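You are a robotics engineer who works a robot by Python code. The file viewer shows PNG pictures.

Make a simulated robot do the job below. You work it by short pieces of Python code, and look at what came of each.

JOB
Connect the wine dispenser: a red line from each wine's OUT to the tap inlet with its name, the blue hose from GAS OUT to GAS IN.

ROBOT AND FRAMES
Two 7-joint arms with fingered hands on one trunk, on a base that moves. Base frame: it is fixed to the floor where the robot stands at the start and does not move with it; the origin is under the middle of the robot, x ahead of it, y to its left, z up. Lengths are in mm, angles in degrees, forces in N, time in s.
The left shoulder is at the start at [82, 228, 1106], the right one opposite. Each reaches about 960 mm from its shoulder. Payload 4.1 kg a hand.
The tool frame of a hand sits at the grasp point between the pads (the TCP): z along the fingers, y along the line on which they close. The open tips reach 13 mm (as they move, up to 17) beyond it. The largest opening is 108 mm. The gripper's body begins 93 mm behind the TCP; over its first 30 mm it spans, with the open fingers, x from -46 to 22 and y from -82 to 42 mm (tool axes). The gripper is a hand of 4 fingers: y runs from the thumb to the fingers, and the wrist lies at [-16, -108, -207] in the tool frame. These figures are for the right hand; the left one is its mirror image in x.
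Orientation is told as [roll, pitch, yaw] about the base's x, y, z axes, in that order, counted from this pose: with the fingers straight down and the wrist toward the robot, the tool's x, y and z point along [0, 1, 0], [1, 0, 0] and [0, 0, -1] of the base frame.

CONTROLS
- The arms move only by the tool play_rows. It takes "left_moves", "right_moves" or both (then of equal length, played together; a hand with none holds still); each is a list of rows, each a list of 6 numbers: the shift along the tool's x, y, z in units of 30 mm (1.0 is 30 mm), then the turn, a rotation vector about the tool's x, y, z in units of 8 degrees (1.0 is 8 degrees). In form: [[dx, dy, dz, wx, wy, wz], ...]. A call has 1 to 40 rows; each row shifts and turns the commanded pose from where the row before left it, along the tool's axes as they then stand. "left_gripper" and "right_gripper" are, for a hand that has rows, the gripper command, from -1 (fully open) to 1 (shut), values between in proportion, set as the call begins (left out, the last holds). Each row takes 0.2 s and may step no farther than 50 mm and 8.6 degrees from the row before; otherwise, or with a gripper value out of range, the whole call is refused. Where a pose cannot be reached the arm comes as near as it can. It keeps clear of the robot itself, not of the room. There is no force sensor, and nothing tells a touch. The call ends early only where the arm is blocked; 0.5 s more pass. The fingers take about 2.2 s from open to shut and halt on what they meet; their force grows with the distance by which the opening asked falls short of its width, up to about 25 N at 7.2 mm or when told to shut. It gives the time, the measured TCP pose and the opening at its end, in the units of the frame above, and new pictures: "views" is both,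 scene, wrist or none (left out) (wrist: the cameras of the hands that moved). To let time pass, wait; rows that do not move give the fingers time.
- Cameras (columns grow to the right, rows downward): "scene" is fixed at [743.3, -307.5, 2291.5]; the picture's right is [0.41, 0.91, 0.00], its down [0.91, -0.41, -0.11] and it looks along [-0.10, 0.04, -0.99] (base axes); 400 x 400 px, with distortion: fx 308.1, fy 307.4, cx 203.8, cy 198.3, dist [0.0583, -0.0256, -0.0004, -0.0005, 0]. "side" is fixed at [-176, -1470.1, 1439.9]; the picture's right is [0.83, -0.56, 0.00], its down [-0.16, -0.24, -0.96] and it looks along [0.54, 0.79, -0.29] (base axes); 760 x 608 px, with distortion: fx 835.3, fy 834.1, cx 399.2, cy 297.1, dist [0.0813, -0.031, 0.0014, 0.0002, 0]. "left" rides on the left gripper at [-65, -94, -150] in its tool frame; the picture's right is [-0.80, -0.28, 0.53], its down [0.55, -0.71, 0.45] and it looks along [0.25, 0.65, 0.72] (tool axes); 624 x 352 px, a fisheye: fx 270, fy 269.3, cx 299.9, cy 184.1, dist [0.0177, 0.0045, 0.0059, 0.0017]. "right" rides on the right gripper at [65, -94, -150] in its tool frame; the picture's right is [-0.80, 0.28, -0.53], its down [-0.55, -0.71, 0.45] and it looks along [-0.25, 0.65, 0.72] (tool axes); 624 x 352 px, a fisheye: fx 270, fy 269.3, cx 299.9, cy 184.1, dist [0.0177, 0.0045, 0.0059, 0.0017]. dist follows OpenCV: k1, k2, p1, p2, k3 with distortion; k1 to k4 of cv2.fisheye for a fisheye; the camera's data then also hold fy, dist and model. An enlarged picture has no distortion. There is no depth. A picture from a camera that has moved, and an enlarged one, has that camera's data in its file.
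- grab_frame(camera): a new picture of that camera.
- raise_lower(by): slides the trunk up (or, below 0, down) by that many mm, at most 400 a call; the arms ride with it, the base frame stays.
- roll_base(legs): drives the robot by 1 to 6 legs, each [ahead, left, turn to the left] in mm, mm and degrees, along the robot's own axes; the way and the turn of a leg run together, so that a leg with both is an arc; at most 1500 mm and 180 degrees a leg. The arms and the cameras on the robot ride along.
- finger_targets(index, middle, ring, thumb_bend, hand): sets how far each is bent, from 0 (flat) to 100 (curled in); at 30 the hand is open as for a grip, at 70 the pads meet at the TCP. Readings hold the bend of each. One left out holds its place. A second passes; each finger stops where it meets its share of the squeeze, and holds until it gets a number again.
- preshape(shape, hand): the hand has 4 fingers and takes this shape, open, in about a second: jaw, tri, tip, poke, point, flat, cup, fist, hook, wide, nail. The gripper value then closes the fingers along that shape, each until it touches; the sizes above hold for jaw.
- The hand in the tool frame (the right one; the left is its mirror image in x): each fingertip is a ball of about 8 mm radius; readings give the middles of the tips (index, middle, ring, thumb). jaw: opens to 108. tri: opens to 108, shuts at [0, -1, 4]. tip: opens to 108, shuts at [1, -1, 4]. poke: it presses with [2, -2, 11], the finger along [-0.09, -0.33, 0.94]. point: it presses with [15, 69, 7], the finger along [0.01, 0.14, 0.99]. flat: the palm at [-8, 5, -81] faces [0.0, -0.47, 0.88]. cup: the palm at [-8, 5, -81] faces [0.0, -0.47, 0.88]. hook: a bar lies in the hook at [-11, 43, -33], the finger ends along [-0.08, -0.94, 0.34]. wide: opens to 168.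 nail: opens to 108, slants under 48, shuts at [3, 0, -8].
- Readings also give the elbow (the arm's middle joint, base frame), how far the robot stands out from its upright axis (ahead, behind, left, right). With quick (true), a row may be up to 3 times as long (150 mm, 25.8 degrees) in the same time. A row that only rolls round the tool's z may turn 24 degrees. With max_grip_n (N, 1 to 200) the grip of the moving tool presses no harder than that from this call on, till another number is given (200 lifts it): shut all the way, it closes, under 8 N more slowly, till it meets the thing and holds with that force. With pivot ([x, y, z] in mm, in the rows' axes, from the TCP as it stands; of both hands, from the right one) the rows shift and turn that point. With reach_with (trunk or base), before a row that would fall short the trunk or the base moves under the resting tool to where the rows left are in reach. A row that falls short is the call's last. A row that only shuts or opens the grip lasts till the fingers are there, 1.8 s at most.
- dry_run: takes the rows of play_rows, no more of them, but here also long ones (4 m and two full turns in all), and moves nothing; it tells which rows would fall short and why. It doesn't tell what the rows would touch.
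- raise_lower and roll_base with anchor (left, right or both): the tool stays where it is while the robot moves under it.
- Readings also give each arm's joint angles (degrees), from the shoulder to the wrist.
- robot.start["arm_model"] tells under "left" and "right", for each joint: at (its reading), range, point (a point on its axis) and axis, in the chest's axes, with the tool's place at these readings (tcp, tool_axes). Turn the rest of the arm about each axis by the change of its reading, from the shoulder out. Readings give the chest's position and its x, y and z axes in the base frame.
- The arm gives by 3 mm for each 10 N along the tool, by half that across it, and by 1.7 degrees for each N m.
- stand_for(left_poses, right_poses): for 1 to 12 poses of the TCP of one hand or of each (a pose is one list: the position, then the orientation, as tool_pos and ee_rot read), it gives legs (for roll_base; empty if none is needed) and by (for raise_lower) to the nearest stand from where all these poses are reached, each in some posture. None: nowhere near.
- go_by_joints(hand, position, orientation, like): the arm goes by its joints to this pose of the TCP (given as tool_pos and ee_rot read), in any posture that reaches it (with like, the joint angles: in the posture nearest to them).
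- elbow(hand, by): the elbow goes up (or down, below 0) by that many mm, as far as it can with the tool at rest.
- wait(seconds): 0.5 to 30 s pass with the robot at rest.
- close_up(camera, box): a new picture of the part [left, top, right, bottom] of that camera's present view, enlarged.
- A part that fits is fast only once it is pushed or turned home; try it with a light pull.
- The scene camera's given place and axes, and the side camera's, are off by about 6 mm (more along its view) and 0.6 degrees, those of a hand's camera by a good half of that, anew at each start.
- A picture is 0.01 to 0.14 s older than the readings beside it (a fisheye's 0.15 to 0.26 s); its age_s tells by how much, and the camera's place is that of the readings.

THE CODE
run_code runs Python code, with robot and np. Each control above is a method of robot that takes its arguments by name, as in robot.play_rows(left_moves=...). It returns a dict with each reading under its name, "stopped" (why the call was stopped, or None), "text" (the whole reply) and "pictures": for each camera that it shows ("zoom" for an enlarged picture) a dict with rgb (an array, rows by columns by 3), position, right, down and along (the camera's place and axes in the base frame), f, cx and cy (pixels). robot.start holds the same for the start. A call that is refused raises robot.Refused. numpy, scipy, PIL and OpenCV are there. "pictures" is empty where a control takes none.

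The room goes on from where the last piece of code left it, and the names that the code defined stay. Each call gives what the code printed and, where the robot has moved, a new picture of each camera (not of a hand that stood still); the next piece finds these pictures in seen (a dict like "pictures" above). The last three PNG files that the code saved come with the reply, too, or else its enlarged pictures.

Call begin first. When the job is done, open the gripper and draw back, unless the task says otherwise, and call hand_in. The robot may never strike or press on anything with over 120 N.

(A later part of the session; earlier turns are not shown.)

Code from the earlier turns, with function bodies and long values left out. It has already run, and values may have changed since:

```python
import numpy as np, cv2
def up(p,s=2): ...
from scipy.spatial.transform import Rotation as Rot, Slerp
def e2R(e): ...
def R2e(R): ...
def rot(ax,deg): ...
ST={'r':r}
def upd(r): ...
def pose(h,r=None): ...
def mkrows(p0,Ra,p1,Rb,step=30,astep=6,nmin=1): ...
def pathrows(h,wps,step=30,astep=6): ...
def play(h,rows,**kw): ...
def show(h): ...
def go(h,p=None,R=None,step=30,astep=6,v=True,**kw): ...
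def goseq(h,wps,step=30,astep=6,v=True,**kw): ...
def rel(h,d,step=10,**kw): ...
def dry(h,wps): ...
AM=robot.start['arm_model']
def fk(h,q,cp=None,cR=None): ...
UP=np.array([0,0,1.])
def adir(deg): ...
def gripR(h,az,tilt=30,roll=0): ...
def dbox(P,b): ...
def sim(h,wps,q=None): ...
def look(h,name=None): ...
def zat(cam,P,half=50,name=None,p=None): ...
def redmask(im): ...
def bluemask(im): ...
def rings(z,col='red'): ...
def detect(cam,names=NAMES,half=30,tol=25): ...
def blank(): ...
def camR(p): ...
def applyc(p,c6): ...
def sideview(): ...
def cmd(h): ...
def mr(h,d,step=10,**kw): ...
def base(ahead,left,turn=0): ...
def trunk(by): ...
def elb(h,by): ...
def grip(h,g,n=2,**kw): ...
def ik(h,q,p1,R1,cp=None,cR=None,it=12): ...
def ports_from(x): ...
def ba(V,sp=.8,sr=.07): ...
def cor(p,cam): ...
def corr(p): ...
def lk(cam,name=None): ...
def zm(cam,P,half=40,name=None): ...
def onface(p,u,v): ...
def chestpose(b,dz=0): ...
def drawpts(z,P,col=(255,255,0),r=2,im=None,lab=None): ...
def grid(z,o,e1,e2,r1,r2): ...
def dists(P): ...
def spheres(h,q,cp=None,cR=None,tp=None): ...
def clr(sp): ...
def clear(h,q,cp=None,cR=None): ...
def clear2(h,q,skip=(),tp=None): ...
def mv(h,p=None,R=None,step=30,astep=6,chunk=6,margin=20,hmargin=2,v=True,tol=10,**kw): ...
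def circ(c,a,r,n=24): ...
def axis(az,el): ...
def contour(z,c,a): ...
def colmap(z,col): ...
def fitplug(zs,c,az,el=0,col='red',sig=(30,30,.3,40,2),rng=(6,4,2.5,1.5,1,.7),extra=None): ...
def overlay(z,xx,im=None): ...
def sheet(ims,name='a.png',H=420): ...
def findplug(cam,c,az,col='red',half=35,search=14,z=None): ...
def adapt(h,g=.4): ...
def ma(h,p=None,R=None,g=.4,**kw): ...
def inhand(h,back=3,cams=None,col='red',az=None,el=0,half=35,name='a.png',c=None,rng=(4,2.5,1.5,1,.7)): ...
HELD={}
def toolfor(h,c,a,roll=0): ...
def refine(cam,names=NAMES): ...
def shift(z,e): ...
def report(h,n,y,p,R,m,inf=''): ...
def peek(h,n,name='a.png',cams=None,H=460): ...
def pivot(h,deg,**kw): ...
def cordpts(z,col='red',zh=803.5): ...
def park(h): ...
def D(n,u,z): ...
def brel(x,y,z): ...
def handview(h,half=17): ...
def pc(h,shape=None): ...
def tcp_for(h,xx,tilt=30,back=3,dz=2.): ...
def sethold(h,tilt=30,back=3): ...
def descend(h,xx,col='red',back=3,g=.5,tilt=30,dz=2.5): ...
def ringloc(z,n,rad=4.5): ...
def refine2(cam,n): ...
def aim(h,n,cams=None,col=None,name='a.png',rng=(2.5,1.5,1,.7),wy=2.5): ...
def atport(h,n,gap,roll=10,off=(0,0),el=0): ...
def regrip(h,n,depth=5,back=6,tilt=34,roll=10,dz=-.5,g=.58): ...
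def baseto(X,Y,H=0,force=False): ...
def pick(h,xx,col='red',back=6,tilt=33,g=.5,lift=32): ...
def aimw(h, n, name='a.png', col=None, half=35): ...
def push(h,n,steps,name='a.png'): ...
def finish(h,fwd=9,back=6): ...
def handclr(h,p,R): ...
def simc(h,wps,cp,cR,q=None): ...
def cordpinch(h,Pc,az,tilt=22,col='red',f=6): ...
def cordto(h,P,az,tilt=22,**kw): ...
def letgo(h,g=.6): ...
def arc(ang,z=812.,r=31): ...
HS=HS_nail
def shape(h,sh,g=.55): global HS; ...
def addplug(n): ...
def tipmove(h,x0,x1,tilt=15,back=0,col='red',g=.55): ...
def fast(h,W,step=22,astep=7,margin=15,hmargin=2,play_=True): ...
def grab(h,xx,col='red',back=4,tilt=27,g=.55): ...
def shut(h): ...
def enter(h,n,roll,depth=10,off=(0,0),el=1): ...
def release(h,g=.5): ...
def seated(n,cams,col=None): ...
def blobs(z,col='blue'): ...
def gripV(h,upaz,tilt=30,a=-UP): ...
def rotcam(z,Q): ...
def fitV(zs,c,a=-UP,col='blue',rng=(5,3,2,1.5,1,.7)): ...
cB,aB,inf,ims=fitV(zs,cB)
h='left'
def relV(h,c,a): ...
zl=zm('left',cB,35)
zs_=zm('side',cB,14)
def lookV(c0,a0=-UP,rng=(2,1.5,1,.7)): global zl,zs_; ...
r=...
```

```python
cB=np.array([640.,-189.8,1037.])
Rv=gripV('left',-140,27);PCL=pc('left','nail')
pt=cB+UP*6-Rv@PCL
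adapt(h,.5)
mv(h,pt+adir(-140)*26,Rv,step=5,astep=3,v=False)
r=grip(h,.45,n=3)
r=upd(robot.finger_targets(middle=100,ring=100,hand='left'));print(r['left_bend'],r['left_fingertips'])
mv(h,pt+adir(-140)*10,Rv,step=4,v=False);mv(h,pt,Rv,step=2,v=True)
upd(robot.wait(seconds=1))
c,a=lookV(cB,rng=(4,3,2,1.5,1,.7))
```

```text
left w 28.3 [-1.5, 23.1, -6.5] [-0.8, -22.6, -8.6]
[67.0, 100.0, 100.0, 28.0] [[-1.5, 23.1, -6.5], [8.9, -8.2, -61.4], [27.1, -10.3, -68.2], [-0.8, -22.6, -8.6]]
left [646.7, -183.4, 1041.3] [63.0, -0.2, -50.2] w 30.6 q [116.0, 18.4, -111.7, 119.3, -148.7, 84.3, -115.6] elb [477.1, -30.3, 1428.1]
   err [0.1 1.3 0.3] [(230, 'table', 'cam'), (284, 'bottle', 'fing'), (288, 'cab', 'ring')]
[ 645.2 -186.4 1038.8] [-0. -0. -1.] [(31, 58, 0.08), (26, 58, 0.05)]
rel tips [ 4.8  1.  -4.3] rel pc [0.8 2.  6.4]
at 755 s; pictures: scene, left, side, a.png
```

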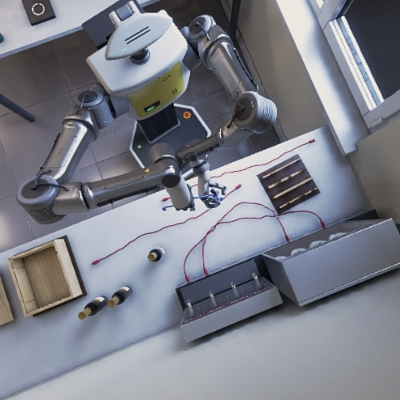

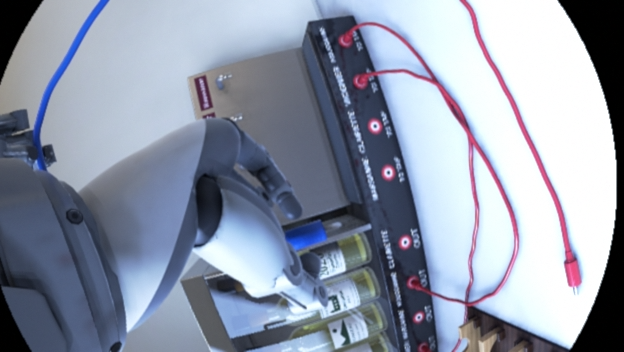

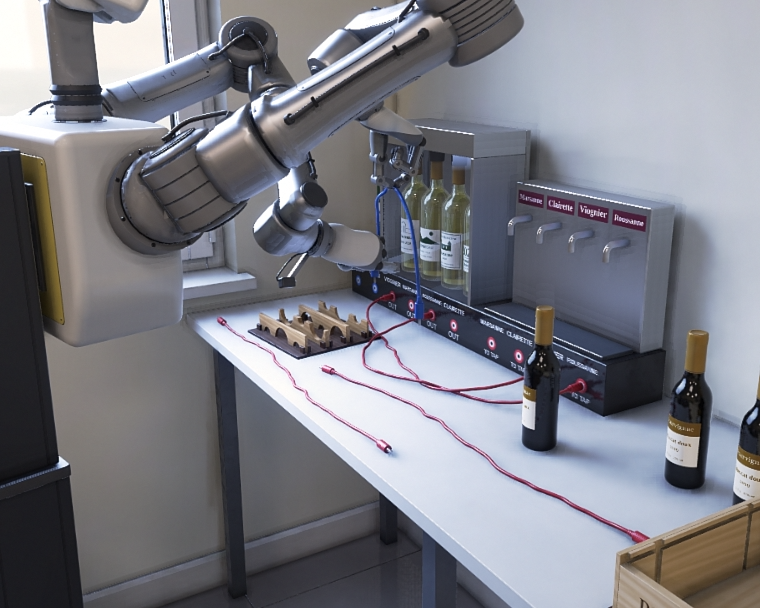

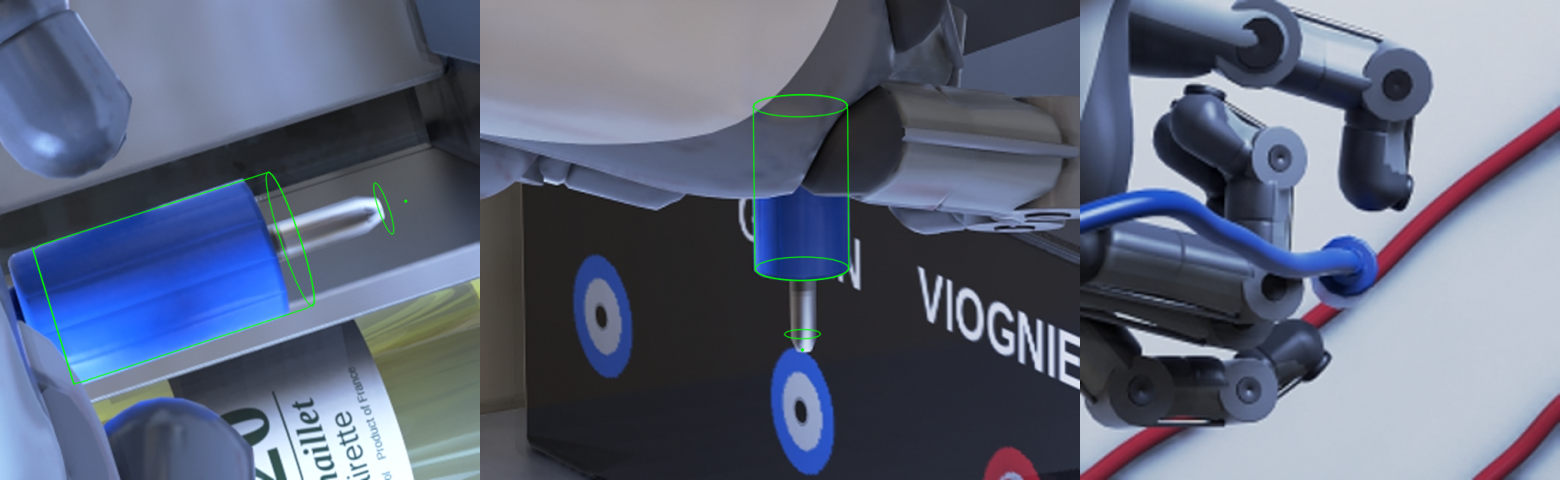

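```python
Rv=gripV('left',-140,23)
pt=cB+UP*8.5-adir(-140)*1-Rv@PCL
mv(h,pt,Rv,step=2,astep=1.5,v=True)
upd(robot.wait(seconds=1))
c,a=lookV(cB+UP*2,rng=(4,3,2,1.5,1,.7))
```

```text
left [648.3, -184.1, 1044.3] [66.6, -0.1, -50.1] w 30.6 q [116.4, 16.2, -112.7, 118.9, -149.6, 87.5, -115.8] elb [478.8, -40.7, 1424.2]
   err [ 0.9 -0.1  0.2] [(223, 'table', 'cam'), (283, 'bottle', 'fing'), (289, 'cab', 'ring')]
[ 643.8 -187.  1041.9] [-0. -0. -1.] [(53, 58, 0.09), (11, 58, 0.08)]
rel tips [ 3.7  1.  -1. ] rel pc [0.6 2.1 9.9]
at 757 s; pictures: scene, left, side, a.png
```

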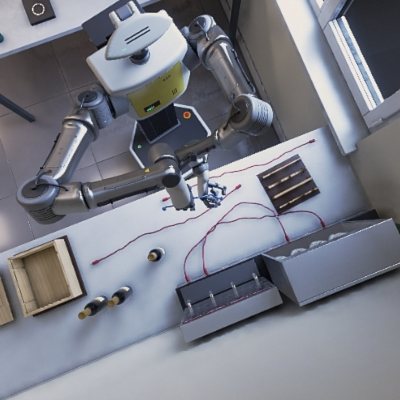

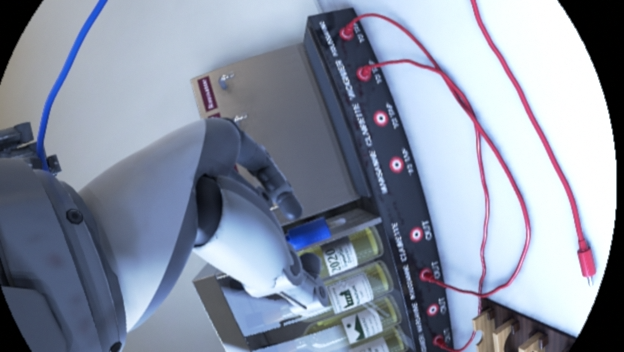

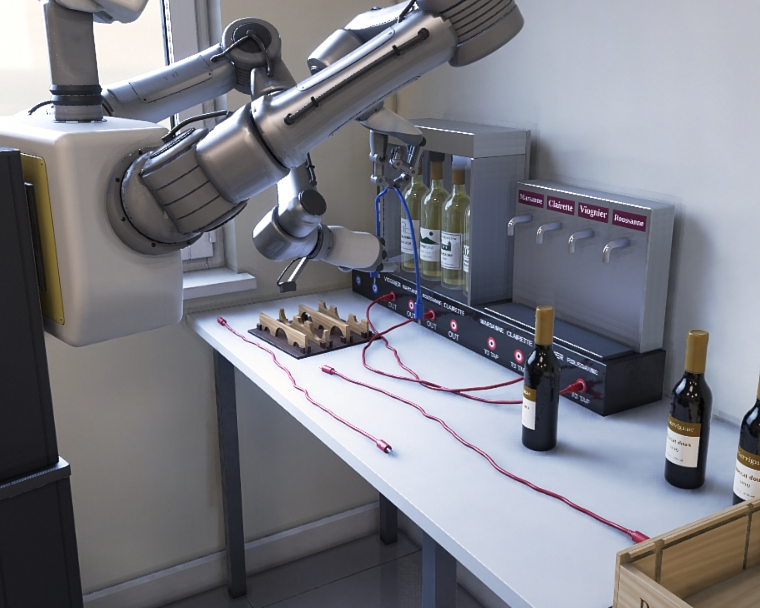

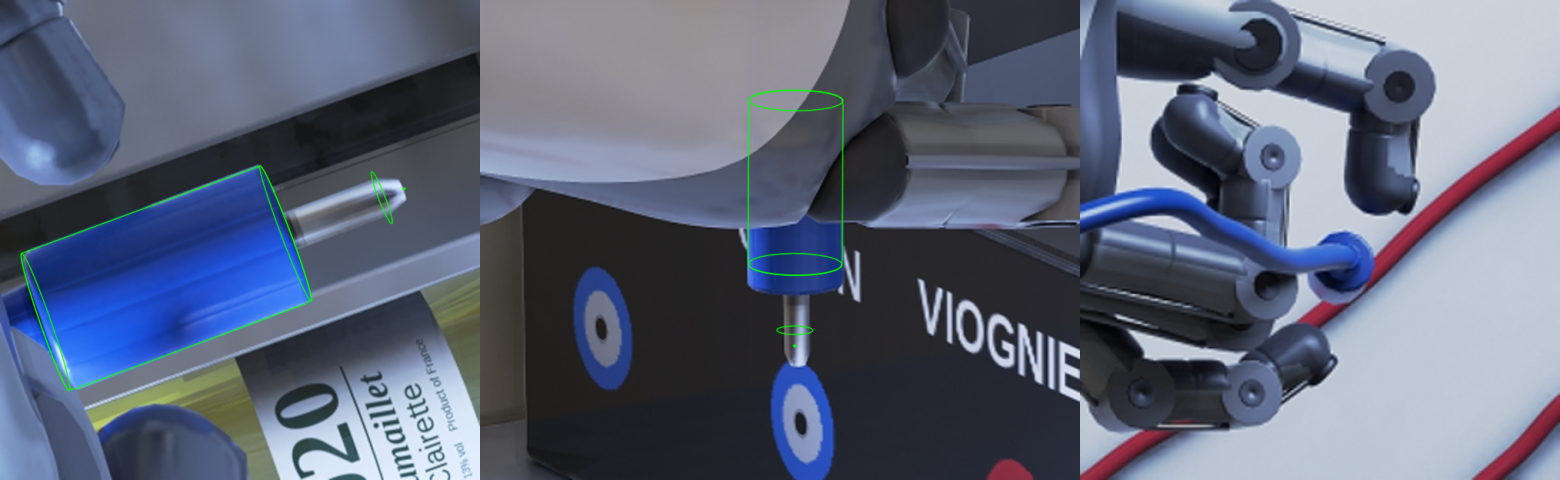

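```python
mr(h,UP*1.2,v=False)
grip(h,1,n=8,max_grip_n=5);r=grip(h,1,n=3,max_grip_n=200);print(r['left_shape'],r['left_bend'],r['left_fingertips'])
c,a=lookV(np.array([643.8,-187,1041.9]),rng=(4,3,2,1.5,1,.7))
```

```text
left w 5.5 [-1.5, 13.4, -7.3] [-0.6, -12.2, -8.6]
left w 6.4 [-3.1, 11.0, -7.4] [-2.0, -10.7, -9.1]
nail [73.0, 100.0, 100.0, 24.0] [[-3.1, 11.0, -7.4], [9.1, -3.1, -63.3], [27.0, -3.7, -70.0], [-2.0, -10.7, -9.1]]
[ 647.3 -185.2 1040.4] [-0.1 -0.  -1. ] [(41, 58, 0.16), (12, 58, 0.1)]
rel tips [ 5.5 -0.8 -7.1] rel pc [ 6.1 -0.4 -7. ]
at 762 s; pictures: scene, left, side, a.png
```

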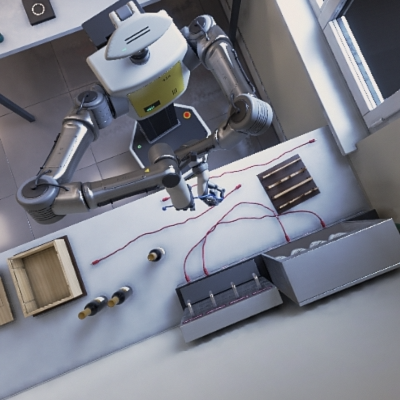

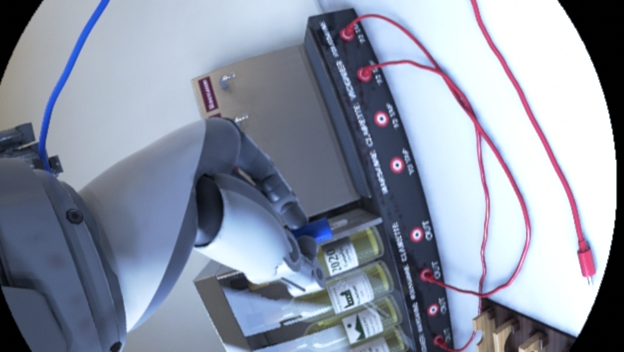

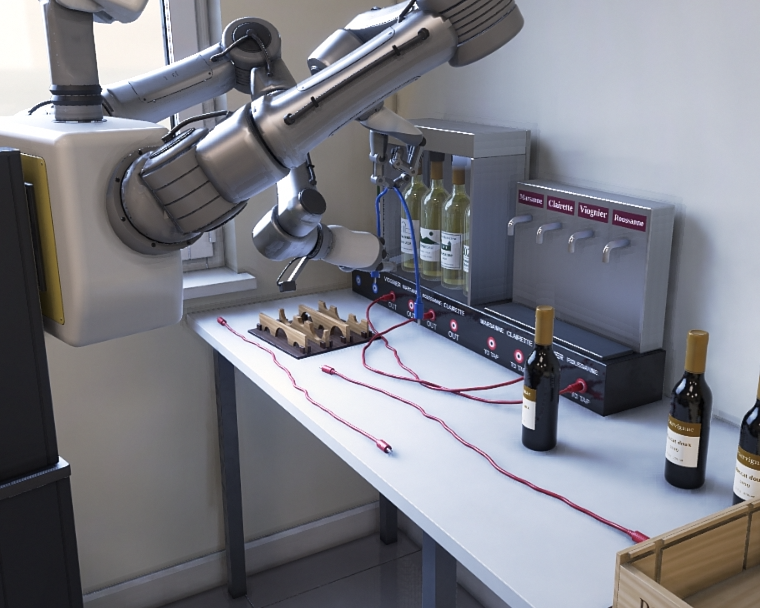

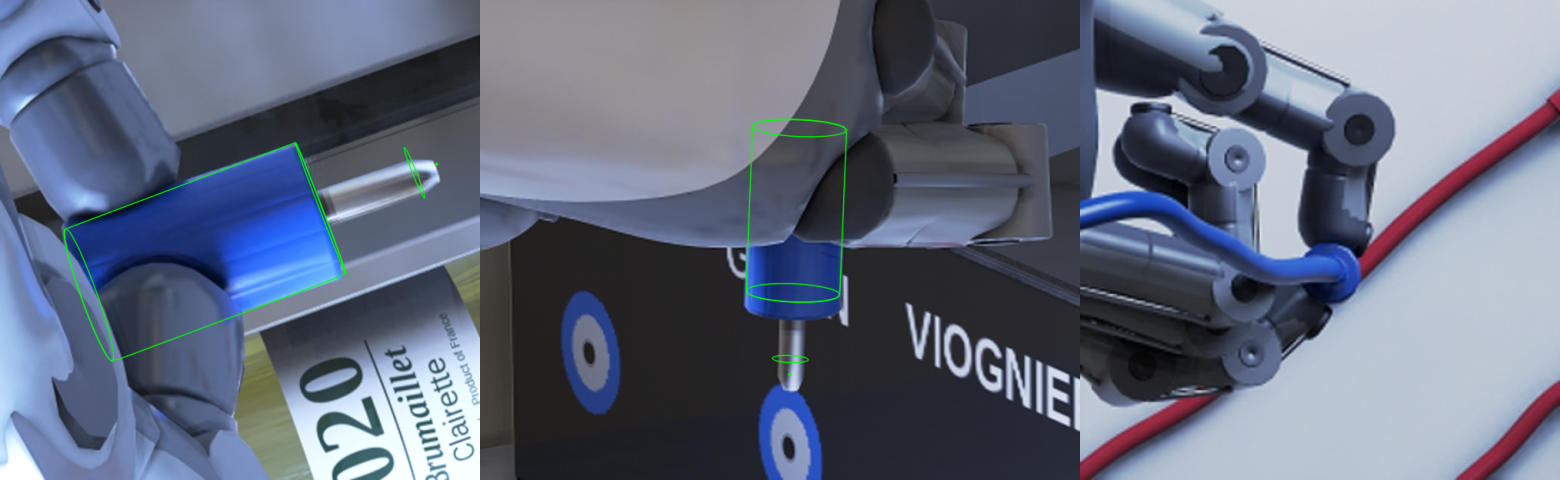

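```python
r=grip(h,.55,n=5,max_grip_n=200);print(r['left_bend'])
Rv=gripV('left',-140,22)
pt=cB+UP*9.5-adir(-140)*1.5-Rv@PCL
mv(h,pt,Rv,step=2,astep=1.5,v=False)
r=upd(robot.finger_targets(middle=100,ring=100,hand='left'));print(r['left_bend'],r['left_fingertips'])
upd(robot.wait(seconds=1))
c,a=lookV(np.array([643.8,-187,1041.9]),rng=(4,3,2,1.5,1,.7))
```

```text
left w 26.0 [-1.6, 19.8, -8.0] [0.2, -20.6, -8.6]
[70.0, 93.0, 95.0, 29.0]
[70.0, 100.0, 100.0, 29.0] [[-1.6, 19.8, -8.0], [9.5, -6.9, -61.7], [27.2, -9.7, -66.8], [0.2, -20.6, -8.6]]
[ 643.1 -187.9 1039.8] [-0. -0. -1.] [(51, 56, 0.07), (10, 58, 0.09)]
rel tips [ 6.6 -0.4 -2.1] rel pc [ 3.3 -0.   9.5]
at 767 s; pictures: scene, left, side, a.png
```

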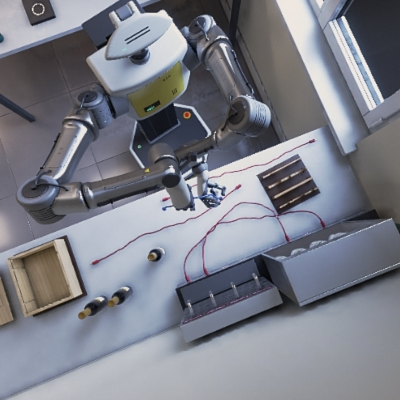

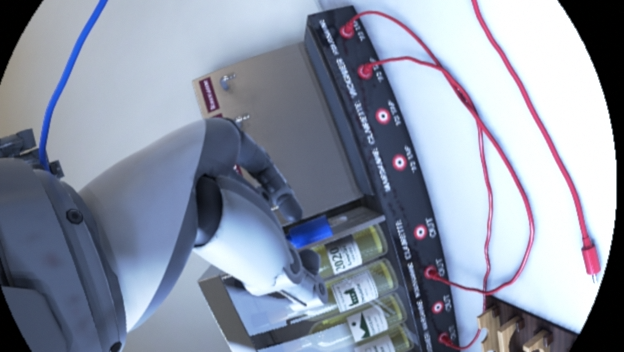

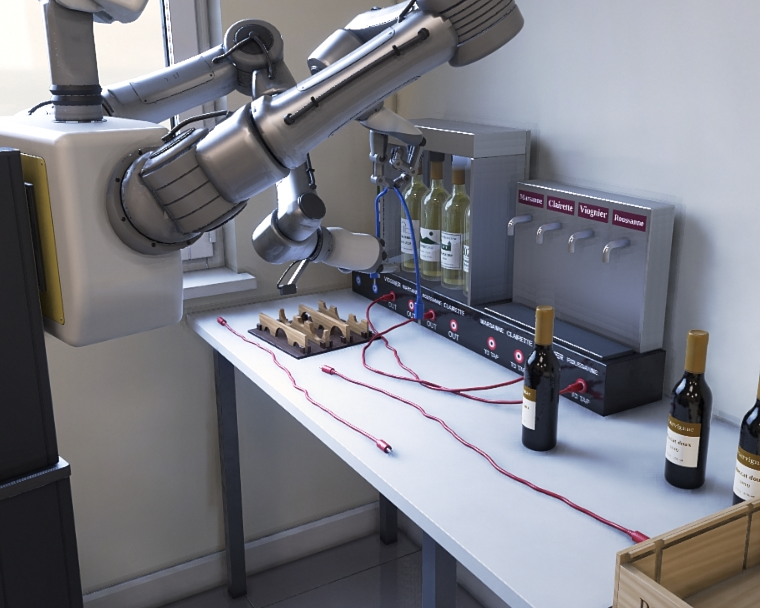

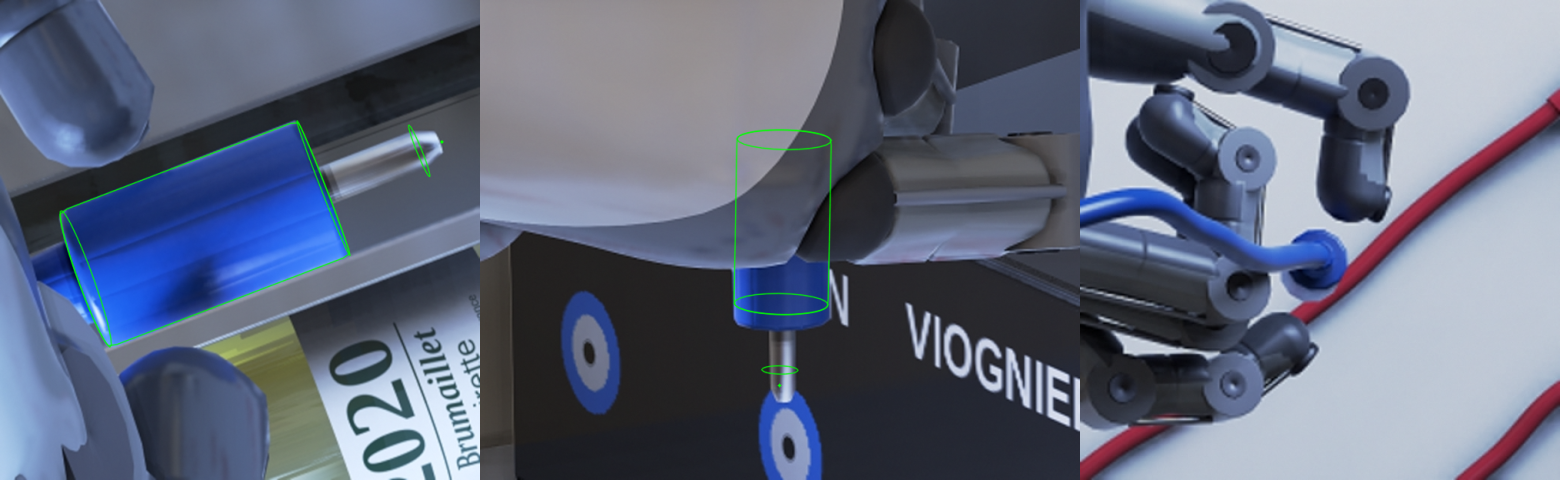

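```python
Rv=gripV('left',-140,17)
pt=cB+UP*9.-adir(-140)*3-Rv@PCL
mv(h,pt,Rv,step=2,astep=1.5,v=False)
upd(robot.wait(seconds=1))
c,a=lookV(np.array([642.5,-188,1040.5]),rng=(4,3,2,1.5,1,.7))
```

```text
[ 642.6 -190.1 1039.7] [-0. -0. -1.] [(53, 58, 0.04)]
rel tips [7.5 1.6 1.5] rel pc [ 4.7  2.  13.3]
at 769 s; pictures: scene, left, side, a.png
```

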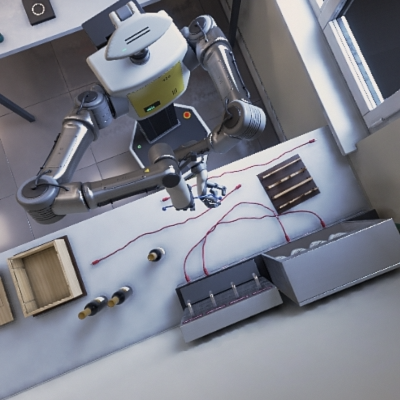

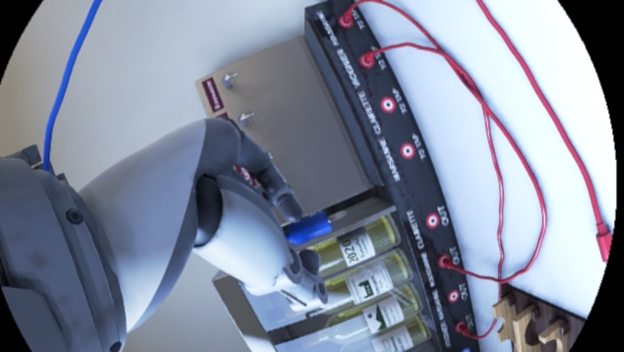

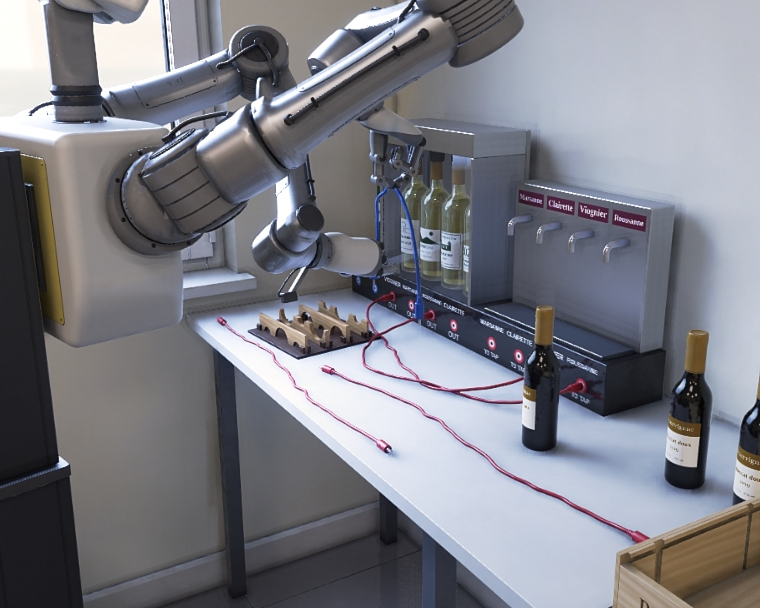

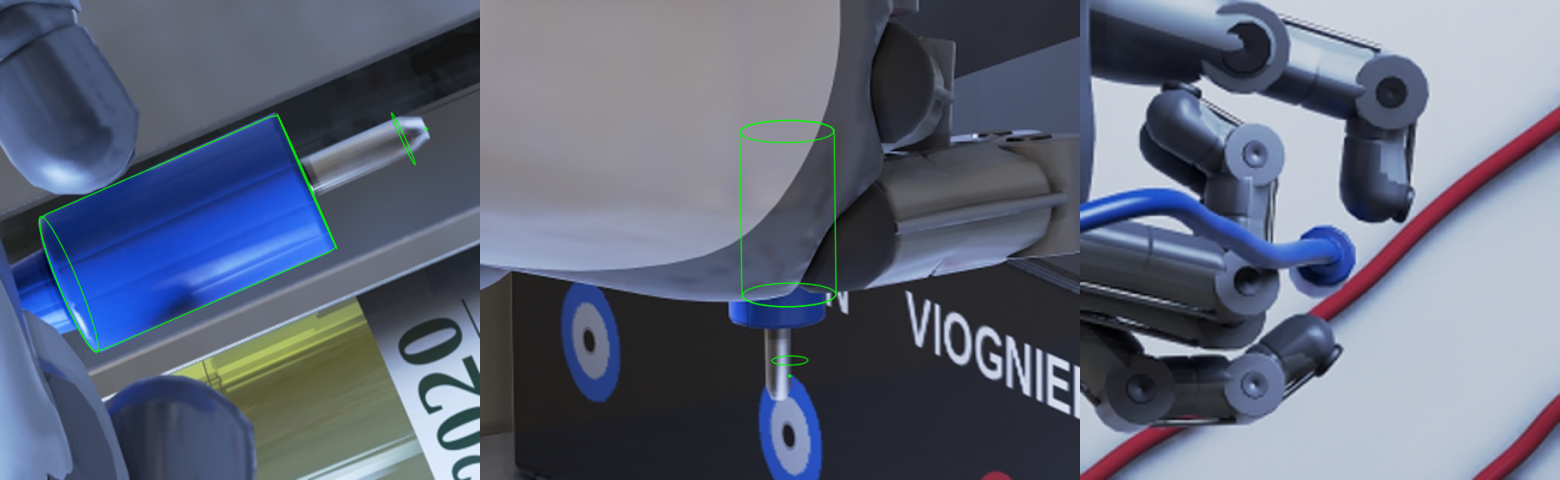

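```python
mr(h,-UP*1.5,v=False)
r=grip(h,1,n=6,max_grip_n=200);print(r['left_shape'],r['left_bend'],r['left_fingertips'])
c,a=lookV(np.array([642.5,-188.5,1039.7]),rng=(4,3,2,1.5,1,.7))
```

```text
left w 9.6 [-2.5, 13.8, -7.3] [-2.6, -9.6, -9.6]
nail [72.0, 100.0, 100.0, 27.0] [[-2.5, 13.8, -7.3], [9.4, -2.6, -63.3], [27.0, -4.8, -71.2], [-2.6, -9.6, -9.6]]
[ 642.8 -191.7 1039. ] [-0.  0. -1.] [(41, 56, 0.08)]
rel tips [5.3 0.8 0.9] rel pc [5.7 3.2 1.2]
at 773 s; pictures: scene, left, side, a.png
```

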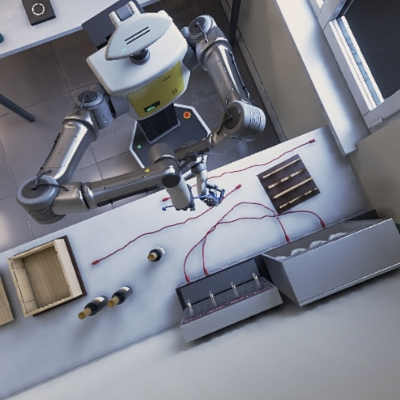

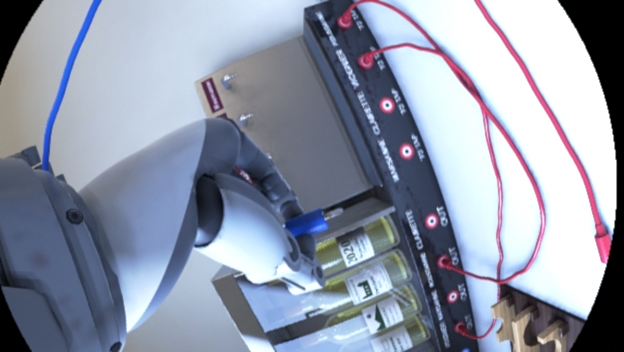

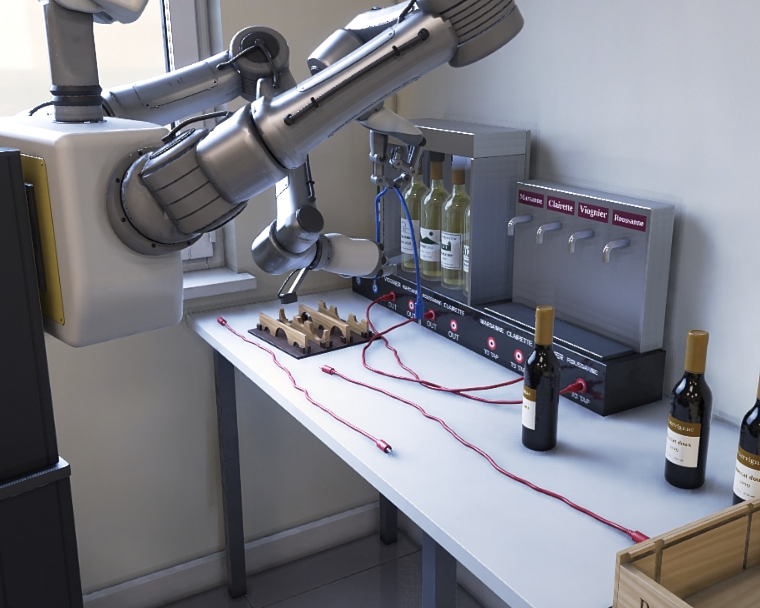

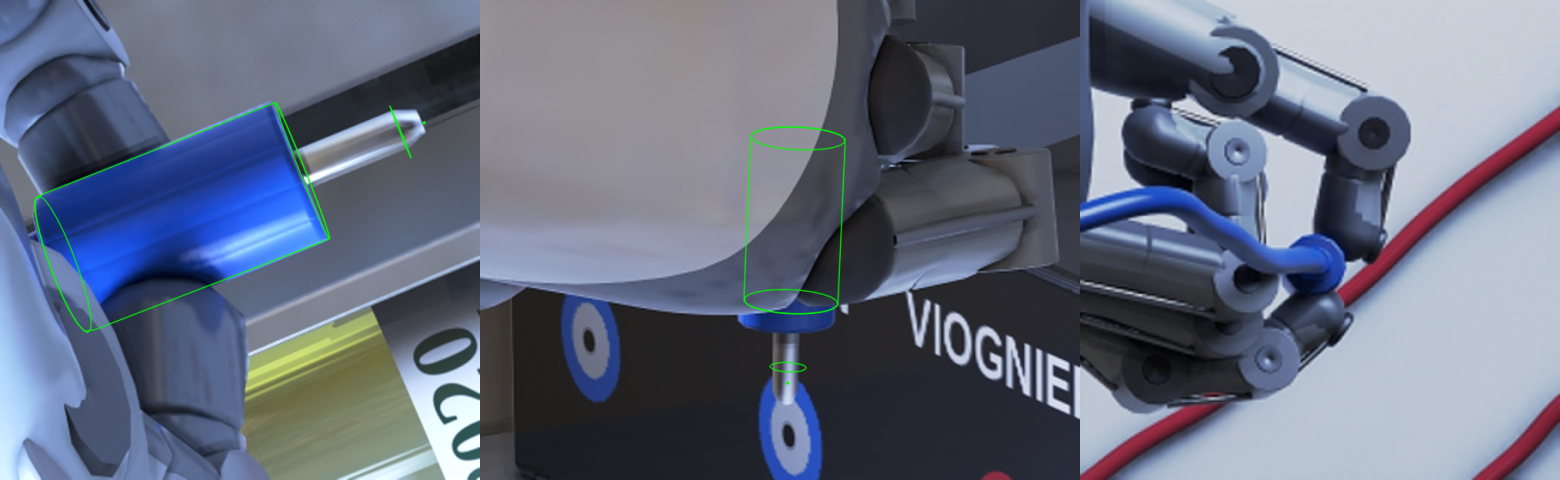

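```python
p,R=pose('left');HELD['left']=(R.T@(c-p),R.T@a);print(HELD['left'])
def hsph(h,p,R):
    s=1 if h=='right' else -1
    return [(n,p+R@(np.array(c)*[s,1,1]),r) for n,c,r in HS]+[('w',p+R@np.array([-16*s,-108,-207]),55)]
def hh(pl,Rl,pr,Rr,skip=()):
    return sorted((round(float(np.linalg.norm(a[1]-b[1])-a[2]-b[2])),a[0],b[0]) for a in hsph('left',pl,Rl) for b in hsph('right',pr,Rr) if not(a[0] in skip and b[0] in skip))[:3]
print(hh(*pose('left'),*pose('right')))
```

```text
(array([-8. ,  2.9, -7.8]), array([-1. , -0. ,  0.3]))
[(100, 'palm', 'tip'), (104, 'palm', 'tip'), (105, 'palm', 'tip')]
at 773 s; pictures: none, as the robot has not moved
```

```python
def path_hh(WL,WR,n=8):
    pl,Rl=cmd('left');pr,Rr=cmd('right');w=(999,)
    for (p1,R1),(p2,R2) in zip(WL,WR):
        r1=Rot.from_matrix(Rl.T@R1).as_rotvec();r2=Rot.from_matrix(Rr.T@R2).as_rotvec();w=(999,)
        for t in np.linspace(0,1,n):
            w=min(w,hh(pl+(p1-pl)*t,Rl@Rot.from_rotvec(r1*t).as_matrix(),pr+(p2-pr)*t,Rr@Rot.from_rotvec(r2*t).as_matrix())[0])
        print('hh',w,'dist',np.linalg.norm(p1-p2).round());pl,Rl,pr,Rr=p1,R1,p2,R2
A=np.array
pr,Rr=cmd('right')
L1=(A([650,-160,1090.]),gripR('left',-140,17));L2=(A([650,-160,1290.]),gripR('left',-140,17))
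R1=(pr,Rr);R2=(A([625,-305,1200.]),gripR('right',78,30))
path_hh([L1,L1,L2],[R1,R2,R2])
sim('left',[L1,L2,(A([620,-160,1290.]),gripR('left',-80,17)),(A([620,-100,1290.]),gripR('left',-30,30))]);sim('right',[R2])
```

```text
hh (71, 'palm', 'tip') dist 190.0
hh (124, 'fing', 'tip') dist 184.0
hh (106, 'fing', 'tip') dist 172.0
[ 650. -160. 1090.] q [  77.   60.  -76.   92.  -69.   48. -172.] err 0.495 end [(132, 'wall', 'elbow'), (204, 'cab', 'fing'), (253, 'taps', 'fing')] worst (132, 'wall', 'elbow')
[ 650. -160. 1290.] q [  79.   37.  -30.   78.  -84.   92. -172.] err 0.109 end [(215, 'cab', 'fing'), (234, 'wall', 'elbow'), (314, 'taps', 'ring')] worst (139, 'wall', 'elbow')
[ 620. -160. 1290.] q [  89.   45.  -39.  105. -108.   99. -102.] err 0.000 end [(214, 'wall', 'elbow'), (259, 'cab', 'fing'), (352, 'taps', 'fing')] worst (206, 'wall', 'elbow')
[ 620. -100. 1290.] q [ 102.   51.  -57.  112. -110.  111.  -46.] err 0.000 end [(213, 'wall', 'elbow'), (295, 'cab', 'fing'), (400, 'taps', 'fing')] worst (207, 'wall', 'elbow')
[ 625. -305. 1200.] q [ 108.   78.  -86.  128. -108.   63.  -65.] err 0.000 end [(252, 'bottle', 'ring'), (291, 'taps', 'fing'), (324, 'cab', 'fing')] worst (252, 'bottle', 'ring')
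at 773 s; pictures: none, as the robot has not moved
```

```python
L0=(A([650,-170,1070.]),rot(UP,25)@rot(Rv[:,1],0)@Rv)
L1=(A([645,-160,1100.]),gripR('left',-90,17));L2=(A([645,-160,1290.]),gripR('left',-80,17))
path_hh([L1,L1,L2],[R1,R2,R2])
sim('left',[L1,L2,(A([620,-100,1290.]),gripR('left',-30,30))])
print(AM['left']['range'])
```

```text
hh (59, 'wrist', 'tip') dist 183.0
hh (70, 'cam', 'cam') dist 177.0
hh (74, 'cam', 'cam') dist 172.0
[ 645. -160. 1100.] q [  97.   54.  -85.  109. -110.   54.  -97.] err 0.000 end [(189, 'wall', 'elbow'), (228, 'cab', 'fing'), (251, 'taps', 'fing')] worst (189, 'wall', 'elbow')
[ 645. -160. 1290.] q [ 113.   56.  -78.  100.  -91.   69. -100.] err 0.000 end [(210, 'wall', 'elbow'), (235, 'cab', 'fing'), (332, 'taps', 'fing')] worst (192, 'wall', 'elbow')
[ 620. -100. 1290.] q [122.  56. -85. 112. -99.  91. -40.] err 0.000 end [(230, 'wall', 'elbow'), (295, 'cab', 'fing'), (400, 'taps', 'fing')] worst (209, 'wall', 'elbow')
[[-66.0, 170.0], [-23.0, 147.0], [-147.0, 147.0], [2.0, 144.0], [-164.0, 164.0], [-115.0, 115.0], [-172.0, 172.0]]
at 773 s; pictures: none, as the robot has not moved
```

```python
mv('right',A([620,-305,1205.]),gripR('right',78,22),step=8,astep=4,v=False)
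ma('left',*L1,step=10,astep=5)
mv('right',*R2,step=8,astep=4,v=False)
ma('left',*L2,step=20,astep=4)
sheet([zm('left',pose('left')[0],40)['rgb'],zm('side',pose('left')[0]-UP*120,130)['rgb']],'a.png',560)
```

```text
left [645.9, -160.4, 1100.6] [-17.2, -0.2, -0.2] w 9.1 q [97.6, 54.0, -85.1, 109.7, -109.6, 53.0, -96.6] elb [413.1, 215.8, 1379.0]
   err [ 0.9 -0.4  0.6] [(187, 'wall', 'elbow'), (230, 'cab', 'fing'), (254, 'taps', 'fing')]
left [644.4, -159.4, 1291.2] [-17.0, 0.2, 9.8] w 9.2 q [113.1, 56.6, -77.9, 100.6, -90.4, 69.5, -100.5] elb [378.1, 196.1, 1468.3]
   err [-0.6  0.6  1.2] [(209, 'wall', 'elbow'), (238, 'cab', 'fing'), (336, 'taps', 'fing')]
at 787 s; pictures: scene, right, left, side, a.png
```

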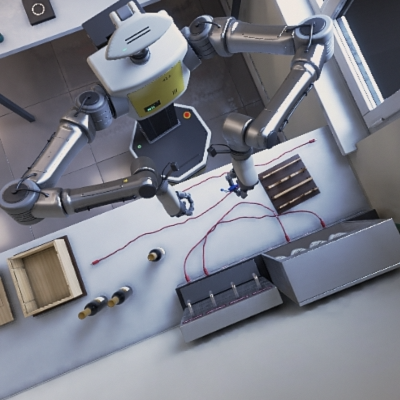

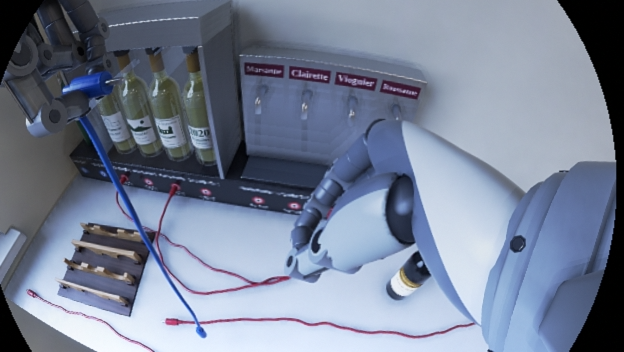

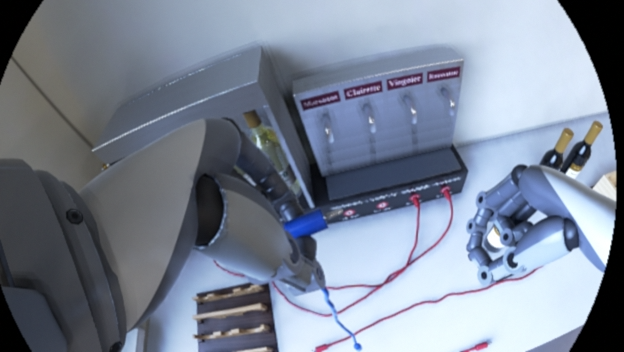

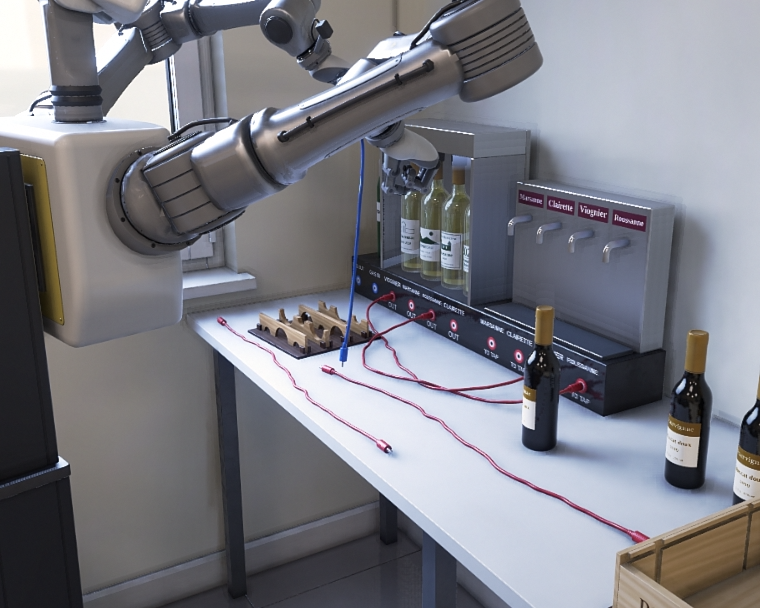

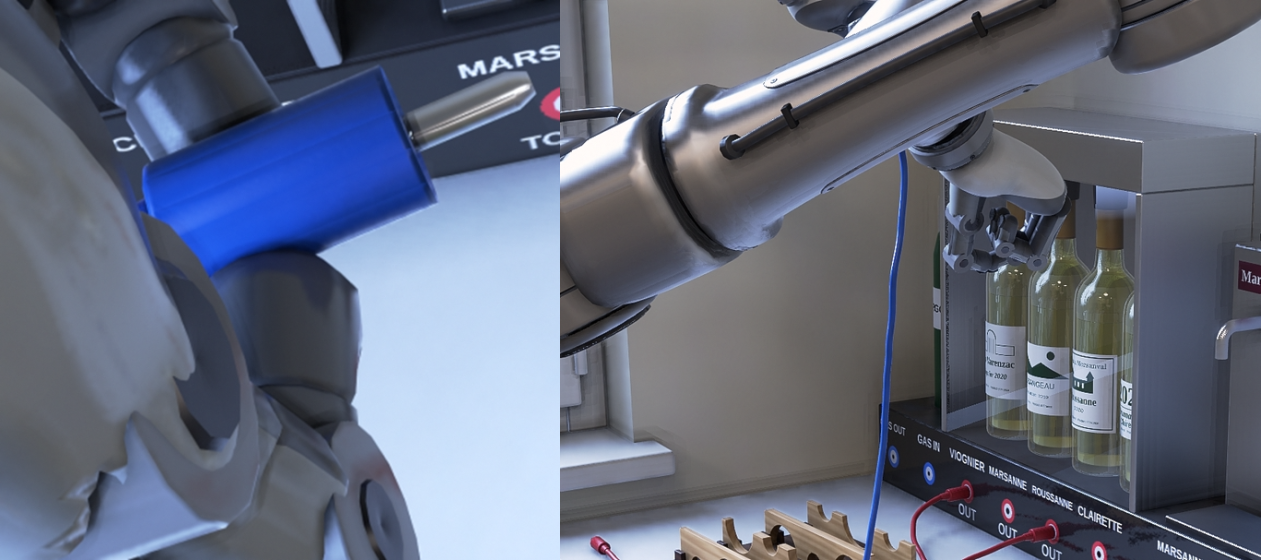

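```python
y,zs=inhand('left',cams=['left','right'],col='blue',half=38,rng=(5,4,2.5,1.5,1,.7));print(HELD['left'])
```

```text
plug [ 647.3 -164.  1302.2  -81.1    1.9] [(41, 58, 0.2), (40, 58, 0.12)] rel pinch (along,y,up) [5.7 0.3 1.9] tilt 15.1 skew -0.9
(array([-8. ,  2.1, -9.1]), array([-1. , -0. ,  0.3]))
at 791 s; pictures: a.png
```

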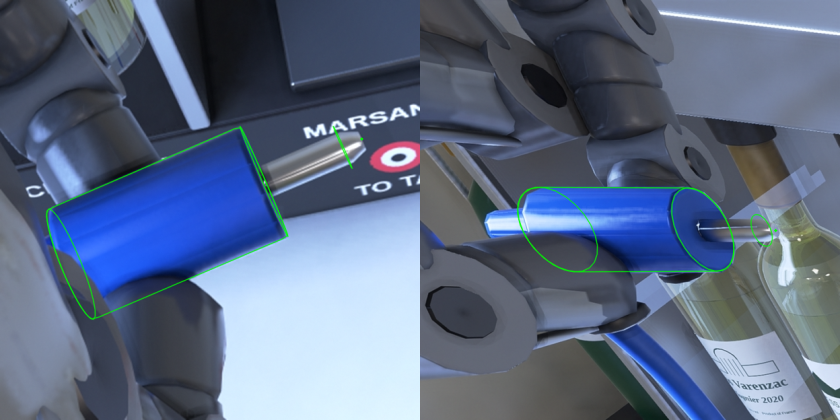

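```python
def anvil(dt,gap=0,tiltR=45):
    p,R=pose('left');c=p+R@HELD['left'][0];a=R@HELD['left'][1];m=c-a*5.7
    az=np.degrees(np.arctan2(a[1],a[0]));el=np.degrees(np.arcsin(a[2]))-dt
    a2=axis(az,el);u2=axis(az,el+90);P=m+a2*(31.7-3)+u2*(7.1+gap)
    RR=gripR('right',az+180,tiltR);return P-RR@np.array([2.5,0,-6.8]),RR
for tl in (35,45,55):
    print(tl,hh(*pose('left'),*anvil(0,5,tl),skip=('tip',)),hh(*pose('left'),*anvil(0,5,tl))[:1],hh(*pose('left'),*anvil(20,0,tl))[:1])
pa,Ra=anvil(0,12)
W=[(pa+adir(-81)*70+UP*10,Ra),(pa,Ra),anvil(20)]
sim('right',W)
path_hh([pose('left')]*3,W)
q=sim('right',[W[0],W[1]]);print(fk('right',q)[2].round(0));print(fk('left',ST['r']['left_joint angles'])[2].round(0))
```

```text
35 [(-4, 'cam', 'cam'), (-3, 'cam', 'cam'), (1, 'cam', 'cam')] [(-4, 'cam', 'cam')] [(-4, 'cam', 'cam')]
45 [(21, 'cam', 'cam'), (22, 'cam', 'cam'), (23, 'fing', 'tip')] [(16, 'tip', 'tip')] [(15, 'tip', 'tip')]
55 [(25, 'fing', 'tip'), (28, 'fing', 'tip'), (32, 'fing', 'tip')] [(16, 'tip', 'tip')] [(15, 'tip', 'tip')]
[ 661.3 -252.2 1325.5] q [ 104.   79.  -80.  108.  -76.   41. -108.] err 0.001 end [(265, 'cab', 'fing'), (323, 'taps', 'ring'), (338, 'tower', 'fing')] worst (265, 'cab', 'fing')
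[ 650.3 -183.1 1315.5] q [109.  70. -83. 108. -85.  40. -93.] err 0.000 end [(241, 'cab', 'fing'), (328, 'taps', 'ring'), (346, 'tower', 'fing')] worst (241, 'cab', 'fing')
[ 650.6 -184.5 1293.3] q [108.  70. -84. 109. -88.  38. -91.] err 0.000 end [(236, 'cab', 'fing'), (314, 'taps', 'ring'), (335, 'tower', 'fing')] worst (236, 'cab', 'fing')
hh (82, 'cam', 'cam') dist 100.0
hh (18, 'tip', 'tip') dist 34.0
hh (15, 'tip', 'tip') dist 26.0
[ 661.3 -252.2 1325.5] q [ 104.   79.  -80.  108.  -76.   41. -108.] err 0.001 end [(265, 'cab', 'fing'), (323, 'taps', 'ring'), (338, 'tower', 'fing')] worst (265, 'cab', 'fing')
[ 650.3 -183.1 1315.5] q [109.  70. -83. 108. -85.  40. -93.] err 0.000 end [(241, 'cab', 'fing'), (328, 'taps', 'ring'), (346, 'tower', 'fing')] worst (241, 'cab', 'fing')
[[ 172. -413. 1251.]
 [ 203. -474. 1279.]
 [ 281. -542. 1328.]
 [ 482. -676. 1448.]
 [ 545. -588. 1466.]
 [ 568. -356. 1450.]
 [ 596. -320. 1419.]]
[[ 116.  -86. 1251.]
 [ 125.  -19. 1280.]
 [ 196.   53. 1335.]
 [ 380.  198. 1468.]
 [ 456.  122. 1495.]
 [ 522. -102. 1485.]
 [ 556. -109. 1443.]]
at 791 s; pictures: none, as the robot has not moved
```

```python
pa,Ra=anvil(0,9,55)
ma('right',A([640,-310,1300.]),Ra,step=20,astep=5,v=False)
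ma('right',pa+adir(-81)*50+UP*8,Ra,step=15,v=False)
ma('right',pa,Ra,step=8)
show('left')
pl,Rl=pose('left');tipP=pl+Rl@(HELD['left'][0]+HELD['left'][1]*20)
sheet([zm('left',tipP,45)['rgb'],zm('right',tipP,45)['rgb'],zm('scene',tipP,14)['rgb']],'a.png',500)
```

```text
right [651.8, -181.8, 1314.3] [54.9, 0.0, 8.9] w 0.0 q [107.7, 72.5, -85.6, 110.6, -87.4, 29.1, -87.1] elb [476.4, -693.0, 1439.5]
   err [1.6 0.3 1.2] [(242, 'cab', 'fing'), (324, 'taps', 'ring'), (342, 'tower', 'fing')]
left [644.4, -159.2, 1290.9] [-17.0, 0.2, 9.8] w 9.2 q [113.2, 56.7, -77.9, 100.6, -90.3, 69.6, -100.6] elb [377.0, 198.6, 1468.5]
at 802 s; pictures: scene, right, side, a.png
```

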